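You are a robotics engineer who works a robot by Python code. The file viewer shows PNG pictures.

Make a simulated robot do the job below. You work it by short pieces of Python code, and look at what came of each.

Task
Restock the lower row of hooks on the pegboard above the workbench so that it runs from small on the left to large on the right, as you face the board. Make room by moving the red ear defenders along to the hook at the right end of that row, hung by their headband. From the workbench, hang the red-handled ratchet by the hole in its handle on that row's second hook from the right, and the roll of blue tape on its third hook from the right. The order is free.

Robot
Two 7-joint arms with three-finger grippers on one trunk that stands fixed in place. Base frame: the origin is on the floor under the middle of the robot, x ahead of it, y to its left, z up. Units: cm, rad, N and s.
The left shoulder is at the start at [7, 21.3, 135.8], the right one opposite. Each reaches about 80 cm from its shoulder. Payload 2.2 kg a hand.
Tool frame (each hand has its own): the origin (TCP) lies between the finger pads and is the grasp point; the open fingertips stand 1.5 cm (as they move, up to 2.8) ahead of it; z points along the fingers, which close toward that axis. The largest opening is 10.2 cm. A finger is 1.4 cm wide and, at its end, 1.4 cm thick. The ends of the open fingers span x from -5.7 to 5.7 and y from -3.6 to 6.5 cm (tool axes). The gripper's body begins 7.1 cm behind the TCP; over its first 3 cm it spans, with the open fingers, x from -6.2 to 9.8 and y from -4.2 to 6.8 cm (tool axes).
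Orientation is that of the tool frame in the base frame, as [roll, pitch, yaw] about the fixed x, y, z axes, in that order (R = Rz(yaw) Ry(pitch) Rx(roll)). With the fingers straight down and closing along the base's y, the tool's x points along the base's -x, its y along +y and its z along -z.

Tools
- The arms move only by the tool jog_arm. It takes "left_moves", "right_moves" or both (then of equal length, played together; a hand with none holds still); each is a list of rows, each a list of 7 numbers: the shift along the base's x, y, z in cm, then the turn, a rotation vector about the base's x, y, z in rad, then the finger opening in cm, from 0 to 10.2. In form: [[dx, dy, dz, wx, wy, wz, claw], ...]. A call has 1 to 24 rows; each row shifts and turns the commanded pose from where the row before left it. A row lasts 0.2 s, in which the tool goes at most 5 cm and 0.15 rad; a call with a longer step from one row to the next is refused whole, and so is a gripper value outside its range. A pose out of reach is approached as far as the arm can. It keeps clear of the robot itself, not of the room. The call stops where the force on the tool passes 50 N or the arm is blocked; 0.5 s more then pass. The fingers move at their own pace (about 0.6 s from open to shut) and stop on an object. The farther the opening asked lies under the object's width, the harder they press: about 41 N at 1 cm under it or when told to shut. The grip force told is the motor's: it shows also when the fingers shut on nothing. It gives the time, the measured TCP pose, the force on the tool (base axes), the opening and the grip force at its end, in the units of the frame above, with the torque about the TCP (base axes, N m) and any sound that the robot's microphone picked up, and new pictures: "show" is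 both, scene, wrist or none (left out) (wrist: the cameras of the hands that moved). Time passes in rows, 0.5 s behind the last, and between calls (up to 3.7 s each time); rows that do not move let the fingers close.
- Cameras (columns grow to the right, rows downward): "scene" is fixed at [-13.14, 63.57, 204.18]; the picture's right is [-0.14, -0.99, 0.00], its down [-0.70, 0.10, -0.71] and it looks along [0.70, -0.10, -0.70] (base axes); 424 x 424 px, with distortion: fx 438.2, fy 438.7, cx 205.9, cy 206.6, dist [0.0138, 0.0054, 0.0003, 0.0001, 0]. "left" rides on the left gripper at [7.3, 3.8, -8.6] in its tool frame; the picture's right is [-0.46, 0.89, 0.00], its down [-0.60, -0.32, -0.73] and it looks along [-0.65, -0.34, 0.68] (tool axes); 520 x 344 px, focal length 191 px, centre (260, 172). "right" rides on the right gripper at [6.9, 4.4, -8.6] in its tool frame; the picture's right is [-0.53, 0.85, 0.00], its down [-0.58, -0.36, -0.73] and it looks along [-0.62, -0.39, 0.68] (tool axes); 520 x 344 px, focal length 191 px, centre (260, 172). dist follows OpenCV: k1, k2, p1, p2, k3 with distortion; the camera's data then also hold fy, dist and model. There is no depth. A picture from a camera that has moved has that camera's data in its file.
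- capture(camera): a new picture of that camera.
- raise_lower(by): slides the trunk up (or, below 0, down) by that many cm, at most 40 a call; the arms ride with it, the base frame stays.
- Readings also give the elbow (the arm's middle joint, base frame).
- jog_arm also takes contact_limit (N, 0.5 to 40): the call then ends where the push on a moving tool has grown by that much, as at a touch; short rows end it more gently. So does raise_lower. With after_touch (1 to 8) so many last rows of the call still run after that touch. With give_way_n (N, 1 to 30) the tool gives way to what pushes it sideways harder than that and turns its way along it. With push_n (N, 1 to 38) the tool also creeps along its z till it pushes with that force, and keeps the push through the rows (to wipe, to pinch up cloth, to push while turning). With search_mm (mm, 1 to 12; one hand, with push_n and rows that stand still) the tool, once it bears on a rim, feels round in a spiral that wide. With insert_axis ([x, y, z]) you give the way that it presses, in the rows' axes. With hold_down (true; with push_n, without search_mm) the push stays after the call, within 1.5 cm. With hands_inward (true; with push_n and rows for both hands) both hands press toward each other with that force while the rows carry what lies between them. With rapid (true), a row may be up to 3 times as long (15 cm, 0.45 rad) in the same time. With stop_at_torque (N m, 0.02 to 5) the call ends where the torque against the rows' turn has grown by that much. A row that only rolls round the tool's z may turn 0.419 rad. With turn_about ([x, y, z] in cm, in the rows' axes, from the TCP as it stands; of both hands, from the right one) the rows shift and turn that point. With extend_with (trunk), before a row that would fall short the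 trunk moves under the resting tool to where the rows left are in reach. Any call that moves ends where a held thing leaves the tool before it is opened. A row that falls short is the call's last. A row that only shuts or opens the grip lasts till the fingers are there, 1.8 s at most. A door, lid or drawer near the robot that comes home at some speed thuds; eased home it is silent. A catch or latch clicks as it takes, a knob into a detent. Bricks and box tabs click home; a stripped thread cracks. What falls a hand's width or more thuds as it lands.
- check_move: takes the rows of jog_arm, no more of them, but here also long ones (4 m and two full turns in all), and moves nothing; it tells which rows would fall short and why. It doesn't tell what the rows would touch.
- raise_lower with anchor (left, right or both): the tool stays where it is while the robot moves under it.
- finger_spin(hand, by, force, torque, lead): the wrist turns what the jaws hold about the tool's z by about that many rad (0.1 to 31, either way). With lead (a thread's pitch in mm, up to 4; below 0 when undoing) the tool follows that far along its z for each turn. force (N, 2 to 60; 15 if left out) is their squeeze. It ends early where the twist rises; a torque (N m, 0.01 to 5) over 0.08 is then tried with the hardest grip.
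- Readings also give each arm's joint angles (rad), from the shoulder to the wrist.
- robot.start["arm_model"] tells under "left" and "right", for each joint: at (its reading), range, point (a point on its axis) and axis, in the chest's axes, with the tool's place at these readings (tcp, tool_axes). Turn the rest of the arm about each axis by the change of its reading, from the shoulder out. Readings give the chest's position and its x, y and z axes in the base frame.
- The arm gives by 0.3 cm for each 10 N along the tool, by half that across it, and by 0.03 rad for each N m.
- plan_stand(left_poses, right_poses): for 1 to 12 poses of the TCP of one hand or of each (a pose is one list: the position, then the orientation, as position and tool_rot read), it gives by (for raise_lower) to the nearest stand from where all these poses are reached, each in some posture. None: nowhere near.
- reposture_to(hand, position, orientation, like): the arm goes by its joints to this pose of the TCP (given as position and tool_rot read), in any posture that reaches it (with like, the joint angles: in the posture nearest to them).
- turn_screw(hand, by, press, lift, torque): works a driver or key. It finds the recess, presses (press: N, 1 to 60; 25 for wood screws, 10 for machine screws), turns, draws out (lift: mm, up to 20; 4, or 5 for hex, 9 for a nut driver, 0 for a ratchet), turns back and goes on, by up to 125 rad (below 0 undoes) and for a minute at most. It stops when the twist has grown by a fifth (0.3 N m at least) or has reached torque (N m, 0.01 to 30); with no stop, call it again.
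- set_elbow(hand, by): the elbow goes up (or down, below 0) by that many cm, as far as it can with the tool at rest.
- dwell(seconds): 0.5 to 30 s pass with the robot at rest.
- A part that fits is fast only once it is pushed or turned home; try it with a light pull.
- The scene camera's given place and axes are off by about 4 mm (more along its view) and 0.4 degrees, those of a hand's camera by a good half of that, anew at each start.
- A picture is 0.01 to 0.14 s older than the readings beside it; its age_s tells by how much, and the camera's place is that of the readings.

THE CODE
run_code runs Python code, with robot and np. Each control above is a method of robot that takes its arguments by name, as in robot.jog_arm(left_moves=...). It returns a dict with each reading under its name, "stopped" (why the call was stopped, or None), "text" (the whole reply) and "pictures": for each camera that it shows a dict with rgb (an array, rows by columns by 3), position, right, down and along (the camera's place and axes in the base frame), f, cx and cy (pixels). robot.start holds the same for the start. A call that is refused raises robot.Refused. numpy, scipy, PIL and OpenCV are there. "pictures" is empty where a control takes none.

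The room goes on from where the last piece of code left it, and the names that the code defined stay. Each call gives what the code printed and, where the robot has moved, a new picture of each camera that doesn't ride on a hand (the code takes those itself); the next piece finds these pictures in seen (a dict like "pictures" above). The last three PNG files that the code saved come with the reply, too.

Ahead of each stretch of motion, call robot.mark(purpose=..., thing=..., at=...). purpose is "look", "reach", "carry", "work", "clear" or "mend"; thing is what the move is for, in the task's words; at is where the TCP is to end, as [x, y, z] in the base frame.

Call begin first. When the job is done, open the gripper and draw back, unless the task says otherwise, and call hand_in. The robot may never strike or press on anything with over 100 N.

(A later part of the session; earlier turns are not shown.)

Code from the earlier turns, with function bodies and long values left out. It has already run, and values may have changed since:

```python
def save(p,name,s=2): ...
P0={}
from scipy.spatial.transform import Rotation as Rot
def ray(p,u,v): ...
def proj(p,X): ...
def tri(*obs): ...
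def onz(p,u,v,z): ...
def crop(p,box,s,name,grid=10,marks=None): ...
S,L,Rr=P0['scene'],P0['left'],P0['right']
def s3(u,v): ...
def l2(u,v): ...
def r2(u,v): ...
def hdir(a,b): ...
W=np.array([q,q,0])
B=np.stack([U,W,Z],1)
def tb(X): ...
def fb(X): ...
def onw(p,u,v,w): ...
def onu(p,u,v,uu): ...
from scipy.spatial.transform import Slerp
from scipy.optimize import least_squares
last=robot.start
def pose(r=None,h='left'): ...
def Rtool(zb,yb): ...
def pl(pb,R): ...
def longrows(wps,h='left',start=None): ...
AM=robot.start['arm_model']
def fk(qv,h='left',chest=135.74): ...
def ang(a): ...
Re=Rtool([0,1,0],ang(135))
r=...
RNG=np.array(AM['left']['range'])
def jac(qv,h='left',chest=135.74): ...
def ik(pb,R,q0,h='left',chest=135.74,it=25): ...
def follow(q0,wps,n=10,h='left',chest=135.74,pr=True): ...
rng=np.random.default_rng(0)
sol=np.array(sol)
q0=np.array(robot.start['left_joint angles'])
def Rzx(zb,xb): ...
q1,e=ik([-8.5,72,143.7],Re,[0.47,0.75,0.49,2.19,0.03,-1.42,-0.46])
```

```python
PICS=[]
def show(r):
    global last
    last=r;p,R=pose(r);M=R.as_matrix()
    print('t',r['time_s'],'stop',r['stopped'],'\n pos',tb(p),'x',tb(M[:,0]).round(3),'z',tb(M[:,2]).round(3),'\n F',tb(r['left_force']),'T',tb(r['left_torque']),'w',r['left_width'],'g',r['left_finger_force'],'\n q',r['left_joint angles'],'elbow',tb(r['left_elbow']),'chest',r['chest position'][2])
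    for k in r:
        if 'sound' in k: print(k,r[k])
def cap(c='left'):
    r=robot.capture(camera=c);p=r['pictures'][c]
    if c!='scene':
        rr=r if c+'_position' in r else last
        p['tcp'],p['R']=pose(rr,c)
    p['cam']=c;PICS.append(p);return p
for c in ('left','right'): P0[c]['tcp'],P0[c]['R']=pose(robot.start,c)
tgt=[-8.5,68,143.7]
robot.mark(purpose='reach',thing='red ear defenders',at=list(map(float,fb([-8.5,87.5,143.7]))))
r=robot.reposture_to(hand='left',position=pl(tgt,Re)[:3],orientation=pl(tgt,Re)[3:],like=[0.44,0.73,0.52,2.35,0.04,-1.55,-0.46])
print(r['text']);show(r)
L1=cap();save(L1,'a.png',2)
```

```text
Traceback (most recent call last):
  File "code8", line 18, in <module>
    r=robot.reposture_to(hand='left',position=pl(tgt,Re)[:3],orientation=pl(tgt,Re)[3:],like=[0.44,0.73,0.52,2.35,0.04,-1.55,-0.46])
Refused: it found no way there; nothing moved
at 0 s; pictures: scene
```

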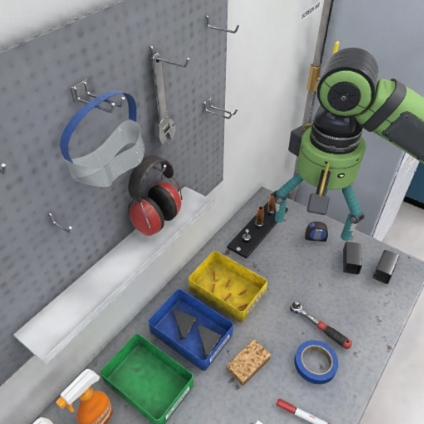

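```python
def dev(qa,qb):
    P=np.array([fk(qa+(qb-qa)*s)[0] for s in np.linspace(0,1,17)]);a,b=P[0],P[-1];d=b-a
    t=np.clip((P-a)@d/(d@d),0,1);D=np.linalg.norm(P-a-t[:,None]*d,axis=1)
    return D.max(),min(a[2],b[2])-P[:,2].min(),(P@W).max()
for roll in (135,195,75):
    Rx=Rtool([0,1,0],ang(roll));print('roll',roll)
    qv,e=ik([-8.5,72,143.7],Rx,[0.02,1.19,0.56,2.19,0.17,-1.36,0.08+np.radians(roll-135)]);nprev=np.array([1.,0,0,0,0,0,0])
    for k in range(16):
        print(qv,'%.3f'%e,tb(fk(qv)[2][3]),np.array(dev(q0,qv)))
        n=np.linalg.svd(jac(qv)[2])[2][-1];n*=np.sign(n@nprev);nprev=n
        qv,e=ik([-8.5,72,143.7],Rx,qv+.3*n)
```

```text
roll 135
[ 0.02  1.19  0.56  2.19  0.17 -1.36  0.08] 0.000 [-28.48  42.1  126.05] [41.51  6.22 72.13]
[ 0.2   1.06  0.49  2.19  0.13 -1.39 -0.08] 0.000 [-25.53  42.76 122.93] [39.45  4.03 72.23]
[ 0.35  0.9   0.48  2.19  0.08 -1.41 -0.28] 0.000 [-21.46  43.31 120.  ] [37.13  2.18 72.38]
[ 0.48  0.74  0.5   2.19  0.03 -1.42 -0.48] 0.000 [-16.59  43.61 117.84] [34.63  0.6  72.54]
[ 0.6   0.57  0.54  2.19 -0.03 -1.42 -0.69] 0.000 [-11.28  43.61 116.75] [32.04  0.   72.7 ]
[ 0.71  0.41  0.6   2.19 -0.09 -1.41 -0.89] 0.000 [ -5.84  43.3  116.82] [29.44  0.   72.85]
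[ 0.83  0.25  0.67  2.19 -0.14 -1.38 -1.1 ] 0.000 [ -0.59  42.71 118.05] [26.92  0.   73.06]
[ 0.96  0.11  0.76  2.19 -0.19 -1.35 -1.3 ] 0.000 [  4.19  41.85 120.36] [24.53  0.   73.3 ]
[ 1.1  -0.02  0.87  2.19 -0.22 -1.31 -1.5 ] 0.000 [  8.26  40.8  123.57] [22.32  0.   73.46]
[ 1.24 -0.13  0.99  2.19 -0.25 -1.27 -1.7 ] 0.000 [ 11.45  39.62 127.46] [20.39  0.   73.55]
[ 1.4  -0.21  1.12  2.19 -0.27 -1.22 -1.89] 0.000 [ 13.66  38.38 131.79] [18.67  0.   73.59]
[ 1.56 -0.28  1.27  2.19 -0.28 -1.17 -2.08] 0.000 [ 14.87  37.14 136.32] [17.11  0.   73.6 ]
[ 1.73 -0.31  1.41  2.19 -0.28 -1.12 -2.27] 0.000 [ 15.14  35.94 140.86] [15.69  0.   73.6 ]
[ 1.9  -0.33  1.56  2.19 -0.27 -1.07 -2.46] 0.000 [ 14.53  34.83 145.28] [14.36  0.   73.6 ]
[ 2.07 -0.32  1.71  2.19 -0.25 -1.02 -2.65] 0.000 [ 13.1   33.81 149.47] [13.1   0.   73.61]
[ 2.23 -0.28  1.86  2.19 -0.22 -0.99 -2.85] 0.000 [ 10.91  32.93 153.33] [11.89  0.   73.63]
roll 195
[ 0.02  1.19  0.56  2.19  0.17 -1.36  1.13] 0.000 [-28.48  42.1  126.04] [41.51  6.22 72.13]
[ 0.2   1.06  0.49  2.19  0.13 -1.39  0.96] 0.000 [-25.53  42.76 122.93] [39.44  4.03 72.23]
[ 0.35  0.9   0.48  2.19  0.08 -1.41  0.77] 0.000 [-21.46  43.3  119.99] [37.13  2.18 72.38]
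[ 0.48  0.73  0.5   2.19  0.03 -1.42  0.57] 0.000 [-16.59  43.6  117.84] [34.62  0.61 72.54]
[ 0.6   0.57  0.54  2.19 -0.03 -1.42  0.36] 0.000 [-11.27  43.61 116.75] [32.03  0.   72.7 ]
[ 0.71  0.41  0.6   2.19 -0.09 -1.41  0.15] 0.000 [ -5.84  43.3  116.82] [29.44  0.   72.84]
[ 0.83  0.25  0.67  2.19 -0.14 -1.38 -0.05] 0.000 [ -0.59  42.7  118.05] [26.91  0.   73.06]
[ 0.96  0.11  0.76  2.19 -0.19 -1.35 -0.26] 0.000 [  4.19  41.85 120.35] [24.52  0.   73.3 ]
[ 1.1  -0.02  0.87  2.19 -0.22 -1.31 -0.46] 0.000 [  8.27  40.8  123.56] [22.31  0.   73.46]
[ 1.24 -0.13  0.99  2.19 -0.25 -1.27 -0.65] 0.000 [ 11.45  39.62 127.46] [20.39  0.   73.55]
[ 1.4  -0.21  1.12  2.19 -0.27 -1.22 -0.85] 0.000 [ 13.66  38.38 131.79] [18.66  0.   73.59]
[ 1.56 -0.28  1.27  2.19 -0.28 -1.17 -1.04] 0.000 [ 14.87  37.14 136.32] [17.11  0.   73.59]
[ 1.73 -0.31  1.41  2.19 -0.28 -1.12 -1.22] 0.000 [ 15.14  35.94 140.86] [15.68  0.   73.59]
[ 1.9  -0.33  1.56  2.19 -0.27 -1.07 -1.41] 0.000 [ 14.53  34.83 145.28] [14.36  0.   73.6 ]
[ 2.07 -0.32  1.71  2.19 -0.25 -1.02 -1.6 ] 0.000 [ 13.1   33.82 149.47] [13.1   0.   73.61]
[ 2.23 -0.28  1.86  2.19 -0.22 -0.99 -1.8 ] 0.000 [ 10.91  32.93 153.33] [11.89  0.   73.63]
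roll 75
[ 0.02  1.19  0.56  2.19  0.17 -1.36 -0.97] 0.000 [-28.48  42.11 126.05] [41.51  6.22 72.13]
[ 0.2   1.06  0.49  2.19  0.13 -1.39 -1.13] 0.000 [-25.53  42.76 122.94] [39.45  4.03 72.24]
[ 0.35  0.9   0.48  2.19  0.08 -1.41 -1.32] 0.000 [-21.46  43.31 120.  ] [37.13  2.18 72.38]
[ 0.48  0.74  0.49  2.19  0.03 -1.42 -1.53] 0.000 [-16.59  43.61 117.85] [34.63  0.6  72.54]
[ 0.6   0.57  0.54  2.19 -0.03 -1.42 -1.73] 0.000 [-11.28  43.61 116.75] [32.04  0.   72.7 ]
[ 0.71  0.41  0.6   2.19 -0.09 -1.41 -1.94] 0.000 [ -5.85  43.31 116.82] [29.45  0.   72.85]
[ 0.83  0.25  0.67  2.19 -0.14 -1.38 -2.15] 0.000 [ -0.6   42.71 118.05] [26.92  0.   73.06]
[ 0.96  0.11  0.76  2.19 -0.19 -1.35 -2.35] 0.000 [  4.19  41.86 120.35] [24.53  0.   73.3 ]
[ 1.1  -0.02  0.87  2.19 -0.22 -1.31 -2.55] 0.000 [  8.26  40.8  123.56] [22.32  0.   73.46]
[ 1.24 -0.13  0.99  2.19 -0.25 -1.27 -2.75] 0.000 [ 11.45  39.62 127.46] [20.39  0.   73.55]
[ 1.4  -0.21  1.12  2.19 -0.27 -1.22 -2.94] 0.000 [ 13.66  38.38 131.79] [18.67  0.   73.59]
[ 1.45 -0.24  1.17  2.19 -0.28 -1.2  -3.  ] 0.000 [ 14.16  37.98 133.23] [18.15  0.   73.6 ]
[ 1.45 -0.24  1.17  2.19 -0.28 -1.2  -3.  ] 0.000 [ 14.16  37.98 133.23] [18.15  0.   73.6 ]
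[ 1.45 -0.24  1.17  2.19 -0.28 -1.2  -3.  ] 0.000 [ 14.16  37.98 133.23] [18.15  0.   73.6 ]
[ 1.45 -0.24  1.17  2.19 -0.28 -1.2  -3.  ] 0.000 [ 14.16  37.98 133.23] [18.15  0.   73.6 ]
[ 1.45 -0.24  1.17  2.19 -0.28 -1.2  -3.  ] 0.000 [ 14.16  37.98 133.23] [18.15  0.   73.6 ]
at 0 s; pictures: none, as the robot has not moved
```

```python
tgt=[-8.5,71,143.7]
for seed in ([1.1,-0.02,0.87,2.19,-0.22,-1.31,-1.5],[1.24,-0.13,0.99,2.19,-0.25,-1.27,-1.7],[1.33,-0.18,1.06,2.19,-0.26,-1.24,-1.8],[1.45,-0.24,1.17,2.19,-0.28,-1.2,-1.95]):
    q1,e=ik(tgt,Re,seed);print(q1,dev(q0,q1))
    try:
        r=robot.reposture_to(hand='left',position=pl(tgt,Re)[:3],orientation=pl(tgt,Re)[3:],like=list(map(float,q1)))
        print(r['text']);show(r);break
    except robot.Refused as ex: print(ex)
L1=cap();save(L1,'a.png',2)
```

```text
[ 1.09 -0.03  0.86  2.23 -0.23 -1.34 -1.51] (np.float64(22.470167583915398), np.float64(0.0), np.float64(72.62506501053326))
it found no way there; nothing moved
[ 1.24 -0.14  0.98  2.23 -0.26 -1.29 -1.71] (np.float64(20.544113396125773), np.float64(0.0), np.float64(72.71534606137097))
it found no way there; nothing moved
[ 1.32 -0.19  1.05  2.23 -0.27 -1.26 -1.81] (np.float64(19.583455396392715), np.float64(0.0), np.float64(72.74110329662425))
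it found no way there; nothing moved
[ 1.45 -0.25  1.16  2.23 -0.28 -1.22 -1.96] (np.float64(18.29656772734743), np.float64(0.0), np.float64(72.78380801103366))
it found no way there; nothing moved
at 0 s; pictures: scene, a.png
```

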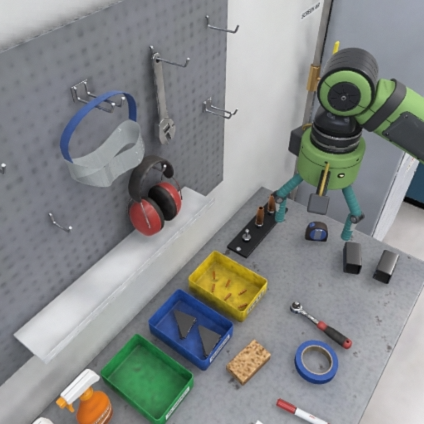

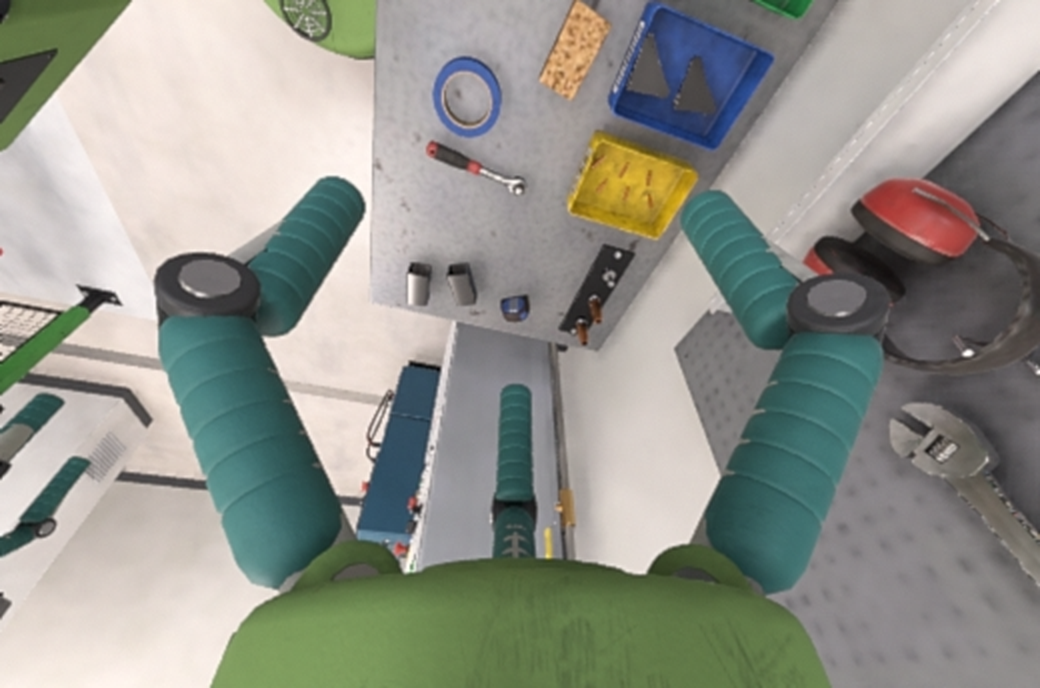

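```python
Re=Rtool([0,1,0],ang(-45))
tgt=[-7,72,143.7]
q1,e=ik(tgt,Re,[2.65,-0.07,2.22,2.19,-0.07,-0.91,-.32]);print(q1,np.array(dev(q0,q1)))
follow(q1,[('E',[-8.5,87.5,143.7],Re),('Eo',[-8.5,77,147],Re),('Co',[17.5,77,147],Re),('C',[17.5,87,147],Re),('Cb',[17.5,75,144],Re)])
for seed in ([0.47,0.75,0.49,2.19,0.03,-1.42,2.68],[1.33,-0.18,1.06,2.19,-0.26,-1.24,1.34],[2.65,-0.07,2.22,2.19,-0.07,-0.91,-.32]):
    q1,e=ik(tgt,Re,seed);print(q1,np.array(dev(q0,q1)))
    try:
        r=robot.reposture_to(hand='left',position=pl(tgt,Re)[:3],orientation=pl(tgt,Re)[3:],like=list(map(float,q1)))
        print(r['text']);show(r);break
    except robot.Refused as ex: print(ex)
L1=cap();save(L1,'a.png',2)
```

```text
[ 2.64 -0.1   2.25  2.19 -0.03 -0.89 -0.32] [ 8.62  0.   73.85]
E [ 2.39  0.25  2.26  1.47 -0.07 -0.6  -0.3 ] err 0.000 elbow [ -2.04  41.58 155.45]
Eo [ 2.65  0.01  2.21  1.95 -0.12 -0.73 -0.31] err 0.000 elbow [ -0.66  32.99 161.44]
Co [ 2.23 -0.4   2.22  1.5   1.06 -0.22 -0.88] err 0.164 elbow [ 13.5   29.95 151.91]
C [ 1.73 -0.2   1.44  0.92  1.31  0.23 -0.55] err 0.000 elbow [ 13.2  38.7 140.8]
Cb [ 2.36 -0.4   2.51  1.61  1.05 -0.46 -1.02] err 0.018 elbow [ 12.44  28.13 154.26]
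[ 0.5   0.74  0.43  2.19 -0.01 -1.43  2.71] [35.35  0.   72.58]
it found no way there; nothing moved
[ 1.32 -0.22  1.04  2.19 -0.29 -1.2   1.35] [19.71  0.   73.53]
time_s: 4.3
left_position: [45.98, 55.82, 143.65]
left_tool_rot: [-1.57, -0.783, -0.787]
left_force: [0.2, -0.5, 0.4]
left_torque: [0.0, 0.02, 0.0]
left_width: 10.01
left_finger_force: 0.1
left_joint angles: [2.876, 0.138, 2.449, 2.189, 0.105, -0.906, -0.787]
left_elbow: [16.86, 27.26, 163.54]
right_position: [28.45, 2.42, 152.39]
right_tool_rot: [3.139, 0.0, 3.14]
right_force: [0.0, 0.6, -0.2]
right_torque: [-0.01, -0.02, 0.05]
right_width: 9.94
right_finger_force: 0.0
right_joint angles: [2.588, 0.124, -1.515, 1.304, -0.588, 1.929, -1.735]
right_elbow: [22.97, -22.29, 161.77]
trunk travel left (down, up): [-89.5, 4.5]
chest position: [0.01, 0.02, 135.78]
chest axes: [[1.0, 0.0, 0.0001], [0.0, 1.0, 0.0001], [-0.0001, -0.0001, 1.0]]
t 4.3 stop None 
 pos [ -6.96  71.98 143.65] x [ 0.71 -0.    0.7 ] z [0. 1. 0.] 
 F [ 0.49 -0.21  0.4 ] T [-0.01  0.01  0.  ] w 10.01 g 0.1 
 q [2.876, 0.138, 2.449, 2.189, 0.105, -0.906, -0.787] elbow [ -7.35  31.2  163.54] chest 135.78
at 4 s; pictures: scene, a.png
```

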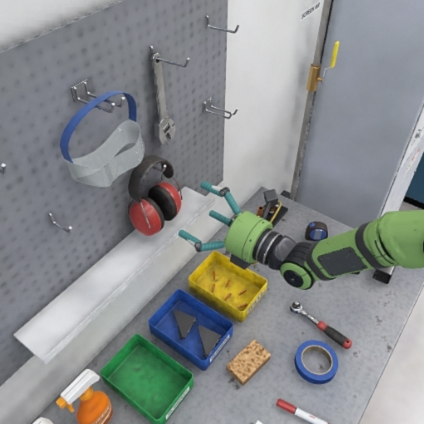

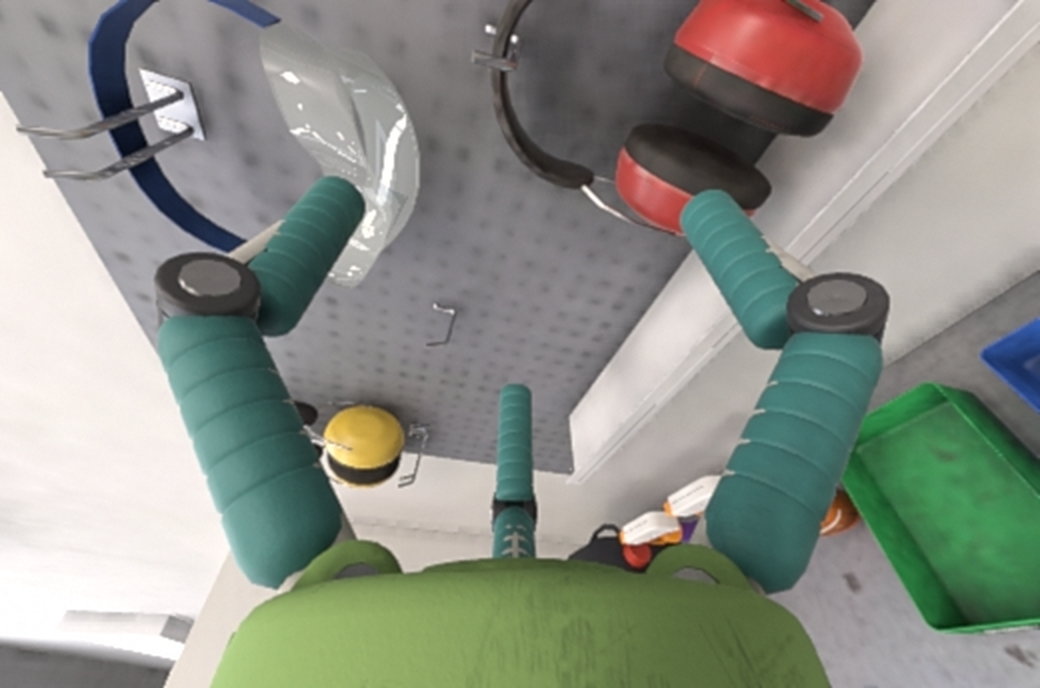

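```python
S1=seen['scene']
crop(L1,(225,0,345,125),8,'a.png'); crop(L1,(120,10,240,190),6,'b.png'); crop(S1,(120,145,190,215),14,'c.png',grid=5)
```

```text
at 4 s; pictures: a.png, b.png, c.png
```

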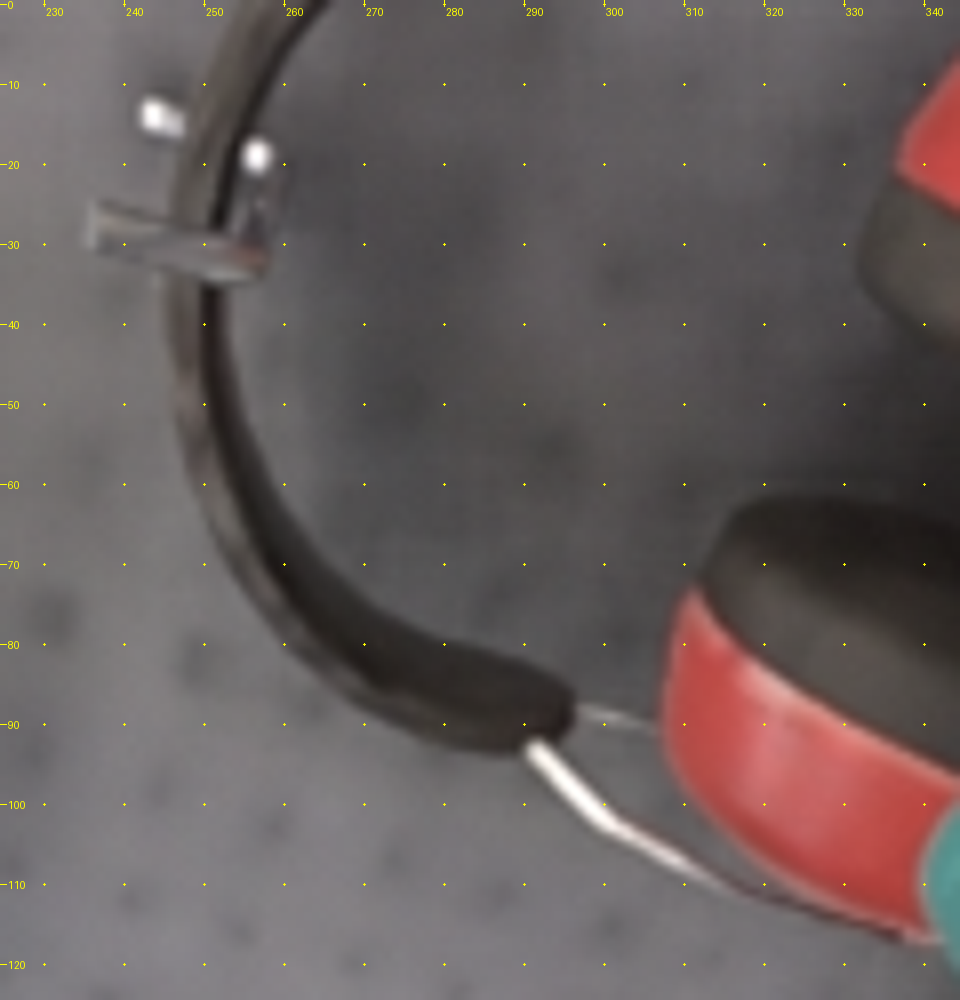

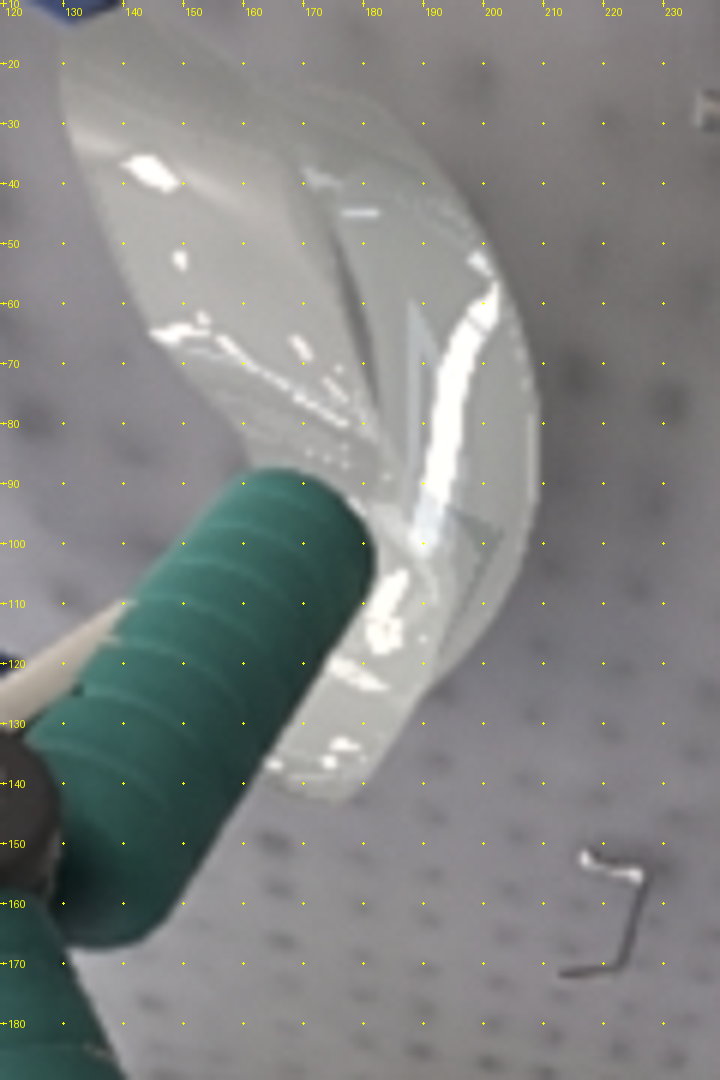

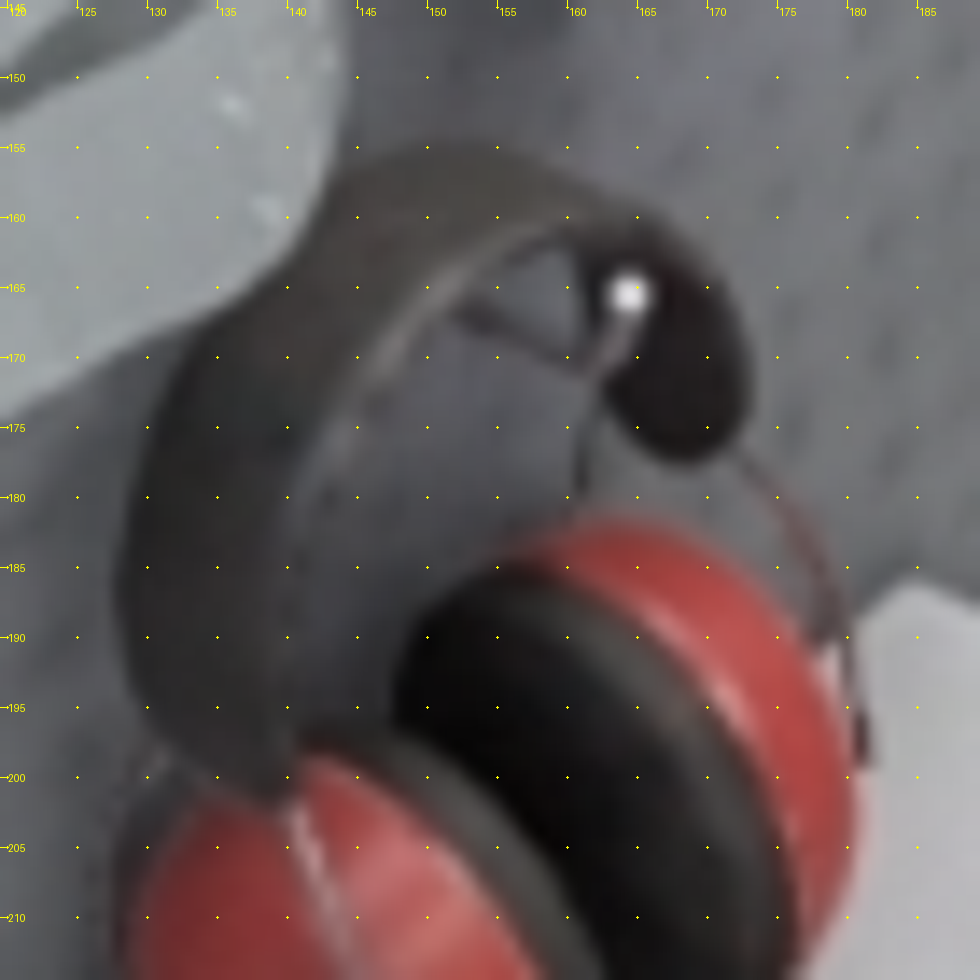

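```python
F={'Btip':[(S,164.5,165.6),(L,483.5,176),(L1,236.2,27.8)],
'Bbend':[(S,161.8,171),(L,477.5,168),(L1,256,31.8)],
'Btop':[(L,519,185.5),(L1,243.7,13.9)],
'bandend':[(S,140.3,202),(L,493.5,119),(L1,291,92.7)],
'pivot':[(S,149.3,227),(L,457,94.5),(L1,338,116.5)],
'Atop':[(S,50,213.7),(L1,217,152.5)],'Aroot':[(S,53.7,221.7),(L1,225.7,155.3)],'Abend':[(S,67.5,231),(L1,223,170.6)],'Atip':[(S,69.8,227),(L1,212.8,171.9)],
'gog1':[(S,113,103.5),(L1,23,86.5)],'gog2':[(S,122.8,97.6),(L1,10,64)],
'shelf':[s3(42,1005),(L1,284.5,208.5)]}
for n,o in F.items():
    X,e=tri(*o);print(n,tb(X),e, tb(tri(*o[1:])[0]) if len(o)>2 else '')
print('root',onu(L1,256.6,18.9,-4.2))
for w in (86.3,):
  for uv in [(257,0),(248,17),(245,35),(246,50),(249.5,63),(256,76),(265,85),(275,91),(288,94)]: print('outer',onw(L1,*uv,w))
  for uv in [(263,0),(253,17),(249.8,35),(250.7,50),(254,63),(260,74),(268,83)]: print('inner',onw(L1,*uv,w))
  for uv in [(140,190),(141.5,180),(145,171),(150,165),(156,160.5),(163,160)]: print('scene front edge',onw(S,*uv,w))
for w in (89.5,90):
  for uv in [(128,190),(129,177),(133,168),(143,158),(150,154.6)]: print('scene back edge',onw(S,*uv,w))
for w in (84,88,91): print('gog',onw(L1,209,85,w),onw(L1,200,50,w),onw(L1,183,28,w))
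for yaw in (0,10,20):
    Rc=Rot.from_rotvec([0,0,-np.radians(yaw)])*Re
    r=robot.check_move(left_moves=longrows([([-8.5,87.5,143.7],Re,5),([-8.5,87,147],Re,5),([-8.5,79,147],Re,5),([5,78,147],Rc,5),([17.5,78,147],Rc,5),([17.5,87,147],Re,5),([17.5,87,143.7],Re,5),([17.5,78,143.7],Re,5)]))
    print(r['text'])
```

```text
Btip [ -3.62  84.5  147.03] [0.22 0.48 0.31] [ -3.7   85.17 146.9 ]
Bbend [ -3.59  85.41 145.17] [0.2  0.48 0.36] [ -3.64  86.15 145.  ]
Btop [ -3.65  93.22 146.68] [0.33 0.33] 
bandend [ -8.85  87.55 138.98] [0.24 0.51 0.38] [ -9.08  88.62 138.53]
pivot [ -9.13  85.56 132.53] [0.3  0.55 0.32] [ -9.47  86.96 131.55]
Atop [-26.16  92.51 146.79] [0.19 0.19] 
Aroot [-26.15  92.18 144.95] [0.25 0.25] 
Abend [-26.29  88.14 145.  ] [0.14 0.14] 
Atip [-26.16  87.13 146.72] [0.21 0.21] 
gog1 [-14.63  83.59 167.31] [0.04 0.04] 
gog2 [-12.41  83.62 167.3 ] [0.05 0.05] 
shelf [-41.69  92.55 125.59] [0.3 0.3] 
root [ -4.2   98.95 145.1 ]
outer [ -1.14  86.3  145.8 ]
outer [ -2.53  86.3  146.27]
outer [ -3.98  86.3  146.2 ]
outer [ -5.2   86.3  145.79]
outer [ -6.29  86.3  145.13]
outer [ -7.38  86.3  144.07]
outer [ -8.03  86.3  142.77]
outer [ -8.36  86.3  141.39]
outer [ -8.23  86.3  139.75]
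inner [ -0.98  86.3  145.29]
inner [ -2.39  86.3  145.82]
inner [ -3.83  86.3  145.75]
inner [ -5.06  86.3  145.32]
inner [ -6.14  86.3  144.66]
inner [ -7.04  86.3  143.7 ]
inner [ -7.71  86.3  142.51]
scene front edge [ -9.25  86.3  143.45]
scene front edge [ -8.47  86.3  145.62]
scene front edge [ -7.2   86.3  147.15]
scene front edge [ -5.63  86.3  147.67]
scene front edge [ -3.8   86.3  147.67]
scene front edge [ -1.73  86.3  146.48]
scene back edge [ -9.7   89.5  142.03]
scene back edge [ -8.87  89.5  145.04]
scene back edge [ -7.44  89.5  146.49]
scene back edge [ -4.33  89.5  147.13]
scene back edge [ -2.21  89.5  146.71]
scene back edge [ -9.29  90.   141.45]
scene back edge [ -8.45  90.   144.5 ]
scene back edge [ -7.01  90.   145.96]
scene back edge [ -3.87  90.   146.6 ]
scene back edge [ -1.73  90.   146.17]
gog [ -8.9   84.   148.79] [ -5.88  84.   149.95] [ -4.6  84.  151.5]
gog [-10.78  88.   149.32] [ -7.17  88.   150.7 ] [ -5.65  88.   152.55]
gog [-12.19  91.   149.71] [ -8.14  91.   151.26] [ -6.43  91.   153.33]
every row is in reach
every row is in reach
every row is in reach
at 4 s; pictures: scene
```

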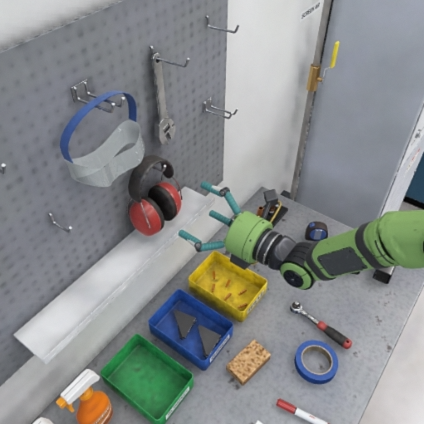

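```python
S['cam']='scene';L['cam']='left';Rr['cam']='right'
for p in (L,L1):
    M=p['R'].as_matrix();print(M.T@(p['position']-p['tcp']),np.round(M.T@p['along'],4).tolist(),np.round(M.T@p['right'],4).tolist())
F.update({'hole':[(S,347.2,341),(L,215.6,75.3),(Rr,325.3,24.6)],'spot1':[(S,302.4,332.6),(L,248.8,72.2),(Rr,364.5,19)],'spot2':[(S,354.6,353.6),(L,208.3,68.5),(Rr,314.3,17)],'spot3':[(S,320.6,366.5),(L,228.4,46)],'drive':[(S,296.4,302.5),(L,258.7,95),(Rr,371.7,48.8)],
 'bcorner':[s3(669,543),l2(675,348),r2(963,283)],'bench1':[s3(788,560),l2(598,350)],'bench2':[l2(370,302),r2(517,264)]})
CAL={'scene':np.zeros(6),'left':np.zeros(6),'right':np.zeros(6)}
def cor(p,cal=None):
    c=(cal or CAL)[p.get('cam','scene')]
    M=np.stack([p['right'],p['down'],p['along']],1);u_,_,v_=np.linalg.svd(M);M=u_@v_
    M2=M@Rot.from_rotvec(c[3:]).as_matrix()
    o=dict(p);o['position']=p['position']+M@c[:3];o['right'],o['down'],o['along']=M2.T
    o['cx']=p['cx']-.5;o['cy']=p['cy']-.5
    return o
def ctri(*o):
    X,e=tri(*[(cor(p),u,v) for p,u,v in o]);return tb(X),e
def BA(F,pr=True):
    names=list(F);X0=np.array([fb(ctri(*F[n])[0]) for n in names])
    sig=np.r_[[.4,.4,.7],[.007]*3,[.25]*3,[.0045]*3,[.25]*3,[.0045]*3]
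    def res(x):
        cal={'scene':x[:6]*sig[:6],'left':x[6:12]*sig[6:12],'right':x[12:18]*sig[12:]};out=[x[:18]];cache={}
        for i,n in enumerate(names):
            for p,u,v in F[n]:
                if id(p) not in cache: cache[id(p)]=cor(p,cal)
                out.append((proj(cache[id(p)],x[18+3*i:21+3*i])-[u,v])/.5)
        return np.concatenate(out)
    s=least_squares(res,np.r_[np.zeros(18),X0.ravel()],loss='soft_l1',f_scale=2)
    x=s.x;CAL.update({'scene':x[:6]*sig[:6],'left':x[6:12]*sig[6:12],'right':x[12:18]*sig[12:]})
    C=np.linalg.inv(s.jac.T@s.jac);k=18;P={}
    print('cal/sig',x[:18])
    for i,n in enumerate(names):
        m=2*len(F[n]);P[n]=tb(x[18+3*i:21+3*i])
        if pr:print(n,P[n],'sd',np.sqrt(np.diag(B.T@C[18+3*i:21+3*i,18+3*i:21+3*i]@B)),'res',s.fun[k:k+m]*.5)
        k+=m
    return P
PT=BA(F)
```

```text
[ 7.24  3.96 -8.52] [-0.6489, -0.3369, 0.6823] [-0.463, 0.8864, -0.0028]
[ 7.23  3.72 -8.57] [-0.6469, -0.3398, 0.6826] [-0.4651, 0.8852, -0.0002]
cal/sig [ 0.1  -0.05 -0.11  0.05 -0.65  0.9  -0.04  0.67  0.55 -0.5  -1.36  0.34  0.4  -0.28 -0.68  0.25  1.48 -1.04]
Btip [ -3.62  84.53 147.05] sd [0.07 0.27 0.17] res [-0.08  0.14 -0.03  0.12 -0.01  0.01]
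Bbend [ -3.57  85.44 145.21] sd [0.07 0.29 0.18] res [ 0.13 -0.2   0.03  0.25  0.14  0.17]
Btop [ -3.59  92.33 146.84] sd [0.08 0.34 0.17] res [ 0.02 -0.18 -0.06 -0.1 ]
bandend [ -8.84  87.56 139.02] sd [0.08 0.31 0.21] res [0.25 0.04 0.23 0.16 0.2  0.06]
pivot [ -9.16  85.59 132.55] sd [0.08 0.32 0.26] res [ 0.04  0.42 -0.19 -0.26 -0.29 -0.4 ]
Atop [-26.48  92.51 146.97] sd [0.19 0.32 0.19] res [-0.   -0.01  0.    0.01]
Aroot [-26.48  92.19 145.12] sd [0.19 0.32 0.2 ] res [-0.03 -0.3   0.17  0.27]
Abend [-26.62  88.15 145.17] sd [0.19 0.29 0.2 ] res [ 0.04  0.24 -0.13 -0.21]
Atip [-26.48  87.13 146.88] sd [0.18 0.28 0.19] res [-0.03 -0.19  0.1   0.16]
gog1 [-14.86  83.54 167.48] sd [0.16 0.24 0.18] res [-0.09  0.14 -0.04 -0.06]
gog2 [-12.61  83.58 167.47] sd [0.16 0.24 0.18] res [ 0.05 -0.07  0.02  0.03]
shelf [-42.06  92.54 125.84] sd [0.29 0.36 0.33] res [-0.03 -0.05  0.04  0.06]
hole [16.74 41.08 92.6 ] sd [0.34 0.23 0.82] res [-0.12 -0.07 -0.03  0.19 -0.14 -0.18]
spot1 [13.18 52.47 90.02] sd [0.32 0.26 0.83] res [-0.03  0.02  0.07  0.32 -0.09 -0.21]
spot2 [16.12 37.98 90.  ] sd [0.34 0.23 0.85] res [ 0.09 -0.04  0.11 -0.12  0.01  0.03]
spot3 [ 6.87 43.78 90.52] sd [0.38 0.23 1.01] res [ 0.03 -0.    0.04 -0.01]
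drive [19.07 58.01 92.87] sd [0.38 0.29 0.82] res [-0.    0.39 -0.13  0.13  0.23  0.26]
bcorner [ 29.73  92.75 115.38] sd [0.51 0.57 0.61] res [-0.26 -0.66 -0.62 -0.35  0.04 -0.22]
bench1 [55.45 92.18 94.34] sd [3.9  2.25 3.94] res [-0.04  0.11 -0.02  0.18]
bench2 [57.72 30.7  91.86] sd [1.07 0.34 1.27] res [-0.13 -0.49  0.13  0.4 ]
at 4 s; pictures: none, as the robot has not moved
```

```python
MOUNT={}
for h,p,t in (('left',L1,[7.3,3.8,-8.6]),('right',Rr,[6.9,4.4,-8.6])):
    M=np.stack([p['right'],p['down'],p['along']],1);u_,_,v_=np.linalg.svd(M);MOUNT[h]=(np.array(t),p['R'].as_matrix().T@u_@v_)
def cor(p,cal=None):
    h=p.get('cam','scene');c=(cal or CAL)[h]
    if h=='scene':
        M=np.stack([S['right'],S['down'],S['along']],1);u_,_,v_=np.linalg.svd(M);M=u_@v_;pos=S['position']
    else:
        Rm=p['R'].as_matrix();M=Rm@MOUNT[h][1];pos=p['tcp']+Rm@MOUNT[h][0]
    M2=M@Rot.from_rotvec(c[3:]).as_matrix()
    o=dict(p);o['position']=pos+M@c[:3];o['right'],o['down'],o['along']=M2.T
    o['cx']=p['cx']-.5;o['cy']=p['cy']-.5
    return o
PT=BA(F)
c1=cor(L1);cS=cor(S)
for uv in [(247.5,35),(248.5,50),(252,63),(258,75),(266.5,84),(276,89),(288,92)]: print('mid',onw(c1,*uv,87.2))
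for uv in [(252.5,35),(255,50),(261,63),(268,73),(280,79.5),(292,83)]: print('back inner',onw(c1,*uv,90))
for uv in [(140,190),(141.5,180),(145,171),(150,165),(156,160.5),(163,160)]: print('scene front edge',onw(cS,*uv,87.2))
for uv in [(205.5,109),(211,105.5)]: print('C roots',onz(cS,*uv,145.15)@B)
for uv in [(228,117.5),(230,112.5),(233,114)]: print('C front',onz(cS,*uv,145.15)@B,onu(cS,*uv,21.9))
print(onu(cS,236.5,109.5,21.9))
crop(S1,(195,90,245,125),20,'a.png',grid=5)
```

```text
cal/sig [-0.05 -0.11 -0.26  0.05 -0.42  0.65  0.09  0.52  0.52 -0.69 -0.87  0.33  0.13 -0.43 -0.68  0.45  0.94 -1.28]
Btip [ -3.5   84.57 146.98] sd [0.07 0.27 0.17] res [-0.07  0.12 -0.03  0.08 -0.02 -0.  ]
Bbend [ -3.44  85.47 145.13] sd [0.07 0.28 0.18] res [ 0.14 -0.22  0.04  0.22  0.14  0.17]
Btop [ -3.47  92.39 146.76] sd [0.08 0.34 0.17] res [ 0.04 -0.28 -0.09 -0.15]
bandend [ -8.72  87.6  138.91] sd [0.08 0.31 0.21] res [0.19 0.03 0.2  0.2  0.19 0.1 ]
pivot [ -9.04  85.61 132.43] sd [0.08 0.31 0.26] res [-0.02  0.43 -0.21 -0.16 -0.29 -0.32]
Atop [-26.42  92.56 146.84] sd [0.19 0.32 0.19] res [-0.   -0.01  0.    0.01]
Aroot [-26.42  92.24 144.99] sd [0.19 0.32 0.2 ] res [-0.03 -0.3   0.17  0.27]
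Abend [-26.55  88.19 145.05] sd [0.19 0.29 0.2 ] res [ 0.04  0.24 -0.13 -0.21]
Atip [-26.41  87.16 146.77] sd [0.18 0.28 0.19] res [-0.03 -0.19  0.1   0.16]
gog1 [-14.8   83.61 167.44] sd [0.16 0.23 0.18] res [-0.1   0.15 -0.05 -0.06]
gog2 [-12.55  83.65 167.43] sd [0.15 0.23 0.18] res [ 0.04 -0.06  0.02  0.02]
shelf [-42.01  92.56 125.64] sd [0.28 0.36 0.33] res [-0.03 -0.05  0.04  0.06]
hole [16.71 40.88 92.95] sd [0.33 0.22 0.79] res [-0.12 -0.08 -0.02  0.2  -0.16 -0.2 ]
spot1 [13.17 52.25 90.33] sd [0.31 0.25 0.8 ] res [-0.    0.01  0.12  0.31 -0.11 -0.23]
spot2 [16.09 37.79 90.36] sd [0.33 0.22 0.83] res [ 0.07 -0.06  0.09 -0.11 -0.01  0.01]
spot3 [ 6.9  43.57 90.77] sd [0.38 0.23 0.99] res [ 0.05 -0.    0.06 -0.02]
drive [19.06 57.78 93.16] sd [0.36 0.29 0.78] res [ 0.04  0.4  -0.06  0.14  0.23  0.25]
bcorner [ 29.76  92.57 115.47] sd [0.48 0.54 0.57] res [-0.17 -0.59 -0.41 -0.35  0.03 -0.19]
bench1 [56.47 92.49 93.51] sd [3.92 2.25 3.96] res [-0.04  0.14 -0.02  0.22]
bench2 [57.58 30.5  92.2 ] sd [1.04 0.32 1.23] res [-0.13 -0.47  0.13  0.39]
mid [ -4.27  87.2  145.85]
mid [ -5.56  87.2  145.41]
mid [ -6.69  87.2  144.7 ]
mid [ -7.74  87.2  143.68]
mid [ -8.44  87.2  142.38]
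mid [ -8.68  87.2  141.05]
mid [ -8.59  87.2  139.46]
back inner [ -4.69  90.   145.27]
back inner [ -6.06  90.   144.58]
back inner [ -7.23  90.   143.45]
back inner [ -8.11  90.   142.21]
back inner [ -8.42  90.   140.4 ]
back inner [ -8.37  90.   138.66]
scene front edge [ -8.71  87.2  142.62]
scene front edge [ -7.9   87.2  144.81]
scene front edge [ -6.61  87.2  146.35]
scene front edge [ -5.    87.2  146.88]
scene front edge [ -3.14  87.2  146.86]
scene front edge [ -1.04  87.2  145.64]
C roots [ 20.96  92.32 145.15]
C roots [ 23.06  92.17 145.15]
C front [ 21.17  85.68 145.15] [ 21.9   86.17 144.57]
C front [ 23.26  86.54 145.15] [ 21.9   85.65 146.18]
C front [ 23.14  85.57 145.15] [ 21.9   84.77 146.1 ]
[ 21.9   83.84 147.69]
at 4 s; pictures: a.png
```

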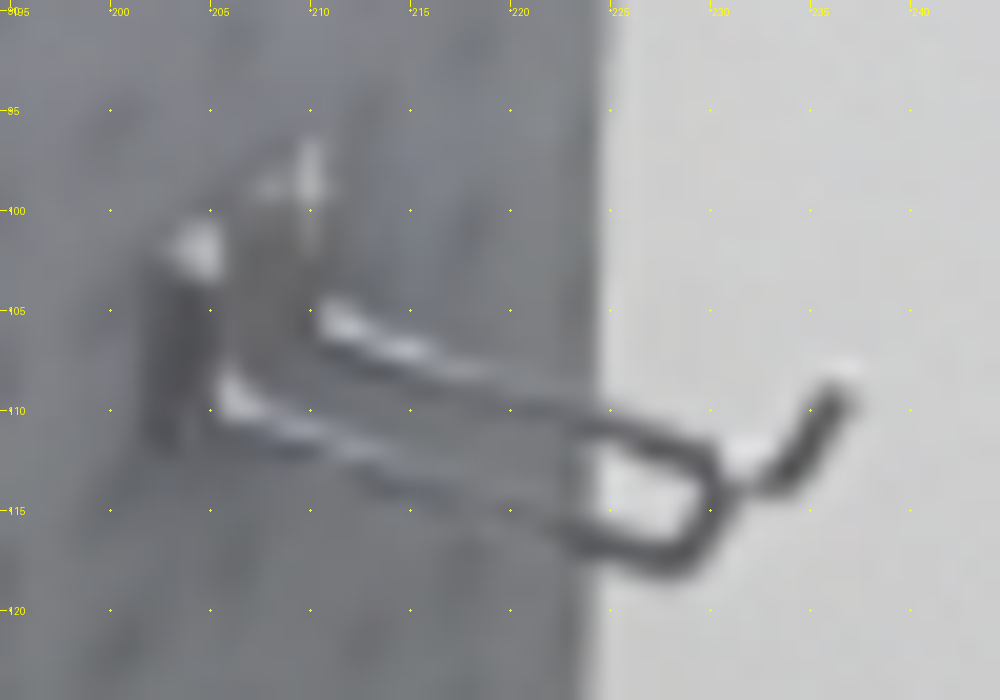

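```python
CLAW=10.0
def mkrows(wps,v=3.0,wv=0.12,blend=0.0,start=None,claw0=None,ease=True):
    """wps: (board pos, Rot, claw). v: top cm per row, wv: top rad per row. blend: corner smoothing in rows."""
    p,R=start or pose();c=CLAW if claw0 is None else claw0
    Ps=[p];Rs=[R];Cs=[c];T=[0]
    for w_ in wps:
        pb,Rn,cn=w_[:3];vv=w_[3] if len(w_)>3 else v
        pn=fb(pb);T.append(T[-1]+max(np.linalg.norm(pn-Ps[-1])/vv,(Rn*Rs[-1].inv()).magnitude()/wv,1e-3));Ps.append(pn);Rs.append(Rn);Cs.append(cn)
    T=np.array(T);Ps=np.array(Ps);sl=Slerp(T,Rot.concatenate(Rs));tot=T[-1]
    a=min(2.0,tot) if ease else 1e-6
    n=int(np.ceil(tot+a));tt=np.linspace(0,tot+a,n+1)
    s=np.where(tt<a,tt**2/(2*a),np.where(tt>tot,tot-(tot+a-tt)**2/(2*a),tt-a/2));s=np.clip(s,0,tot)
    rows=[];pp,Rp=p,R;path=[]
    for si in s[1:]:
        b=min(blend,si,tot-si);ss=np.clip(si+np.linspace(-b,b,9),0,tot)
        pn=np.array([np.interp(ss,T,Ps[:,k]).mean() for k in range(3)]);Rn=sl(ss).mean()
        rows.append([*map(float,pn-pp),*map(float,(Rn*Rp.inv()).as_rotvec()),float(np.interp(si,T,Cs))]);pp,Rp=pn,Rn;path.append((tb(pn),Rn))
    return rows,path
def go(wps,v=3.0,wv=0.12,blend=0.0,extra=[],start=None,**kw):
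    global CLAW
    rows,_=mkrows(wps,v,wv,blend,start=start);rows+=extra
    assert len(rows)<=24,len(rows)
    r=robot.jog_arm(left_moves=rows,**kw);CLAW=rows[-1][6];show(r);return r
Rg=Rtool([0,1,0],ang(-30))
robot.mark(purpose='reach',thing='red ear defenders',at=list(map(float,fb([-8.45,88,143.1]))))
r=go([([-8.0,79,143.3],Rg,4.0),([-8.45,82.5,143.1],Rg,4.0)],v=2.5,blend=1)
L2=cap();save(L2,'a.png',2)
```

```text
t 6.3 stop None 
 pos [ -8.49  82.41 143.22] x [0.49 0.   0.87] z [ 0.  1. -0.] 
 F [-0.21  0.07 -0.3 ] T [-0.01 -0.01 -0.01] w 3.75 g 0.1 
 q [2.557, 0.213, 2.323, 1.74, -0.024, -0.728, -0.213] elbow [ -3.69  38.72 158.72] chest 135.79
at 6 s; pictures: scene, a.png
```

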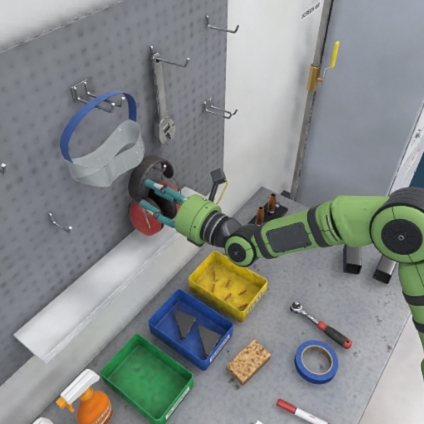

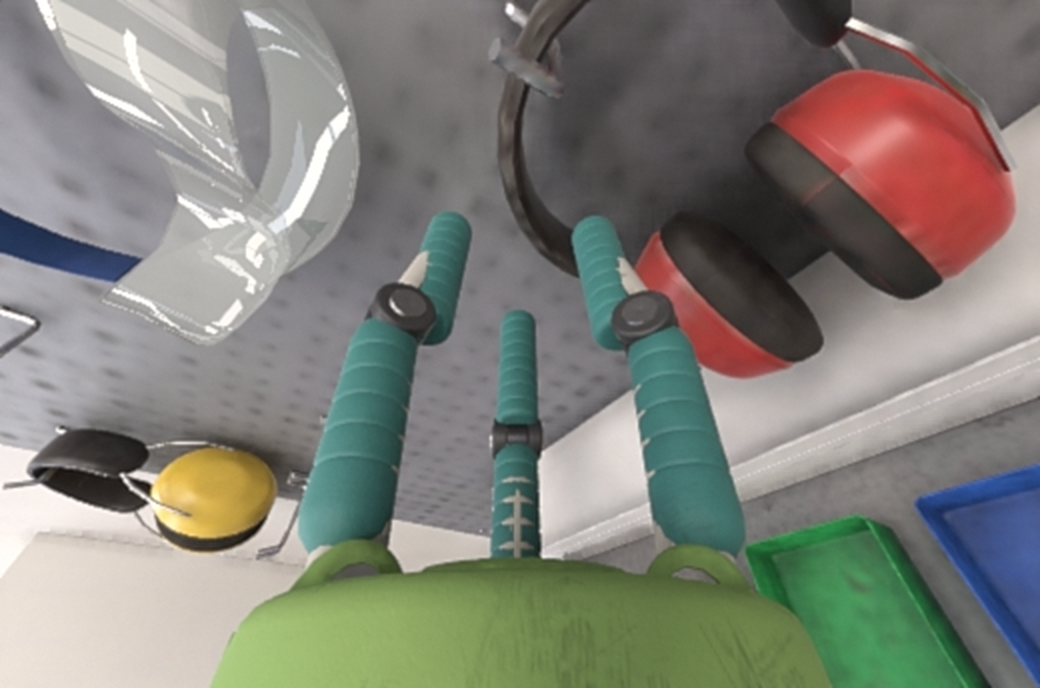

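```python
c2=cor(L2)
crop(L2,(235,0,315,70),12,'a.png',grid=5,marks=[proj(c2,fb(PT[k])) for k in ('Btip','Bbend','Btop')])
crop(L2,(225,20,325,160),7,'b.png',grid=10,marks=[proj(c2,fb(onw(c1,*uv,87.6))) for uv in [(247.5,35),(248.5,50),(252,63),(258,75),(266.5,84),(276,89),(288,92)]])
print(L2['tcp']@B, robot.capture(camera='left').keys())
```

```text
[ -8.49  82.41 143.22] dict_keys(['stopped', 'text', 'taken', 'pictures'])
at 6 s; pictures: a.png, b.png
```

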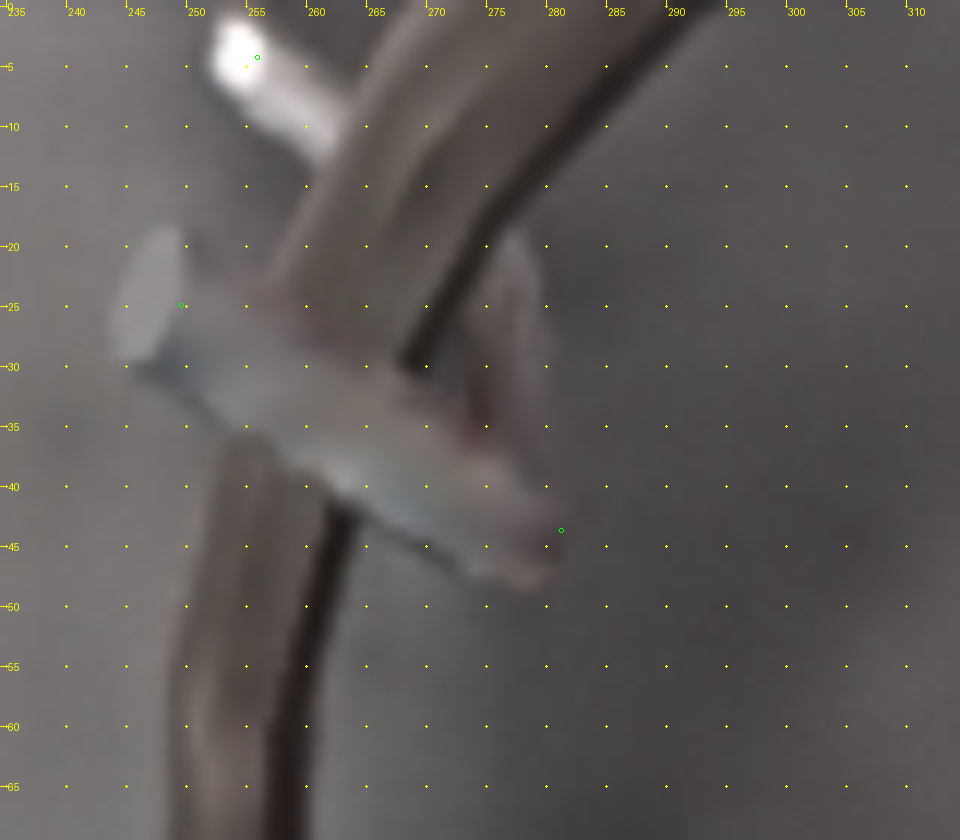

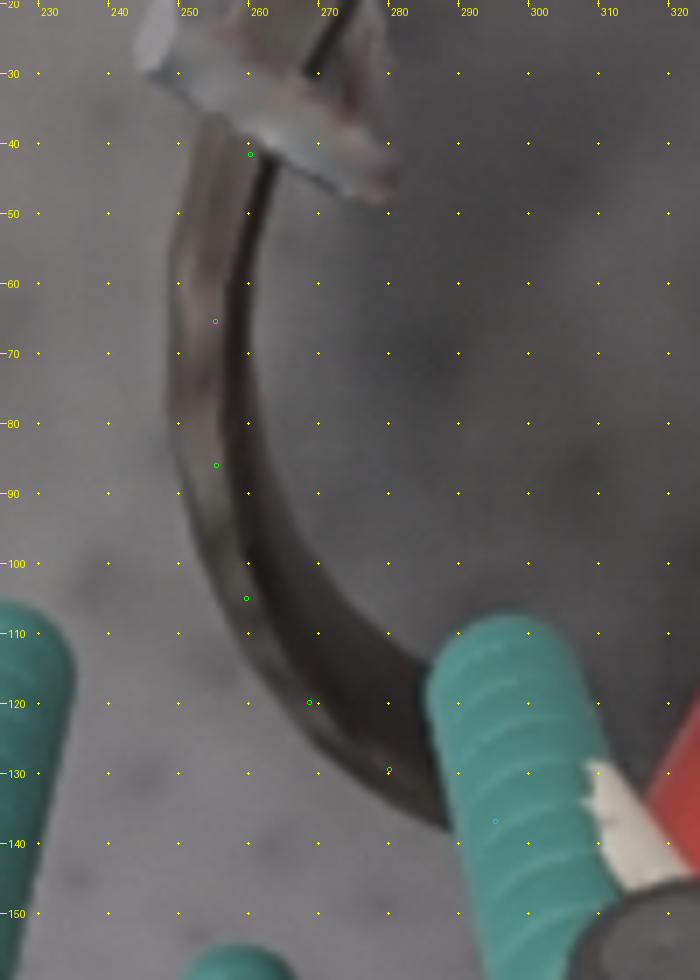

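```python
F['Btip'].append((L2,246.8,24));F['Bbend'].append((L2,276.5,42.8));F['Btop'].append((L2,254.5,3.8))
PT=BA(F,False);print(PT['Btip'],PT['Bbend'],PT['Btop'])
r=go([([-8.45,87.9,143.2],Rg,4.0)],v=2,extra=[[0,0,0,0,0,0,0]])
L3=cap();save(L3,'a.png',2);S3=cap('scene');crop(S3,(100,130,230,260),7,'b.png')
```

```text
cal/sig [-0.14 -0.22 -0.68 -0.11 -0.4   0.16  0.99  1.34  0.34 -0.11 -1.58 -0.99 -0.08 -0.39 -0.71  0.38  0.74 -1.7 ]
[ -3.56  84.64 146.91] [ -3.53  85.48 145.13] [ -3.52  92.39 146.73]
t 8.5 stop None 
 pos [ -8.51  87.96 143.2 ] x [0.51 0.   0.86] z [ 0.  1. -0.] 
 F [ 0.28  0.28 -0.1 ] T [-0.05  0.02  0.  ] w 1.18 g 40.8 
 q [2.407, 0.286, 2.306, 1.454, -0.047, -0.597, -0.126] elbow [ -3.05  42.19 155.71] chest 135.82
at 9 s; pictures: scene, a.png, b.png
```

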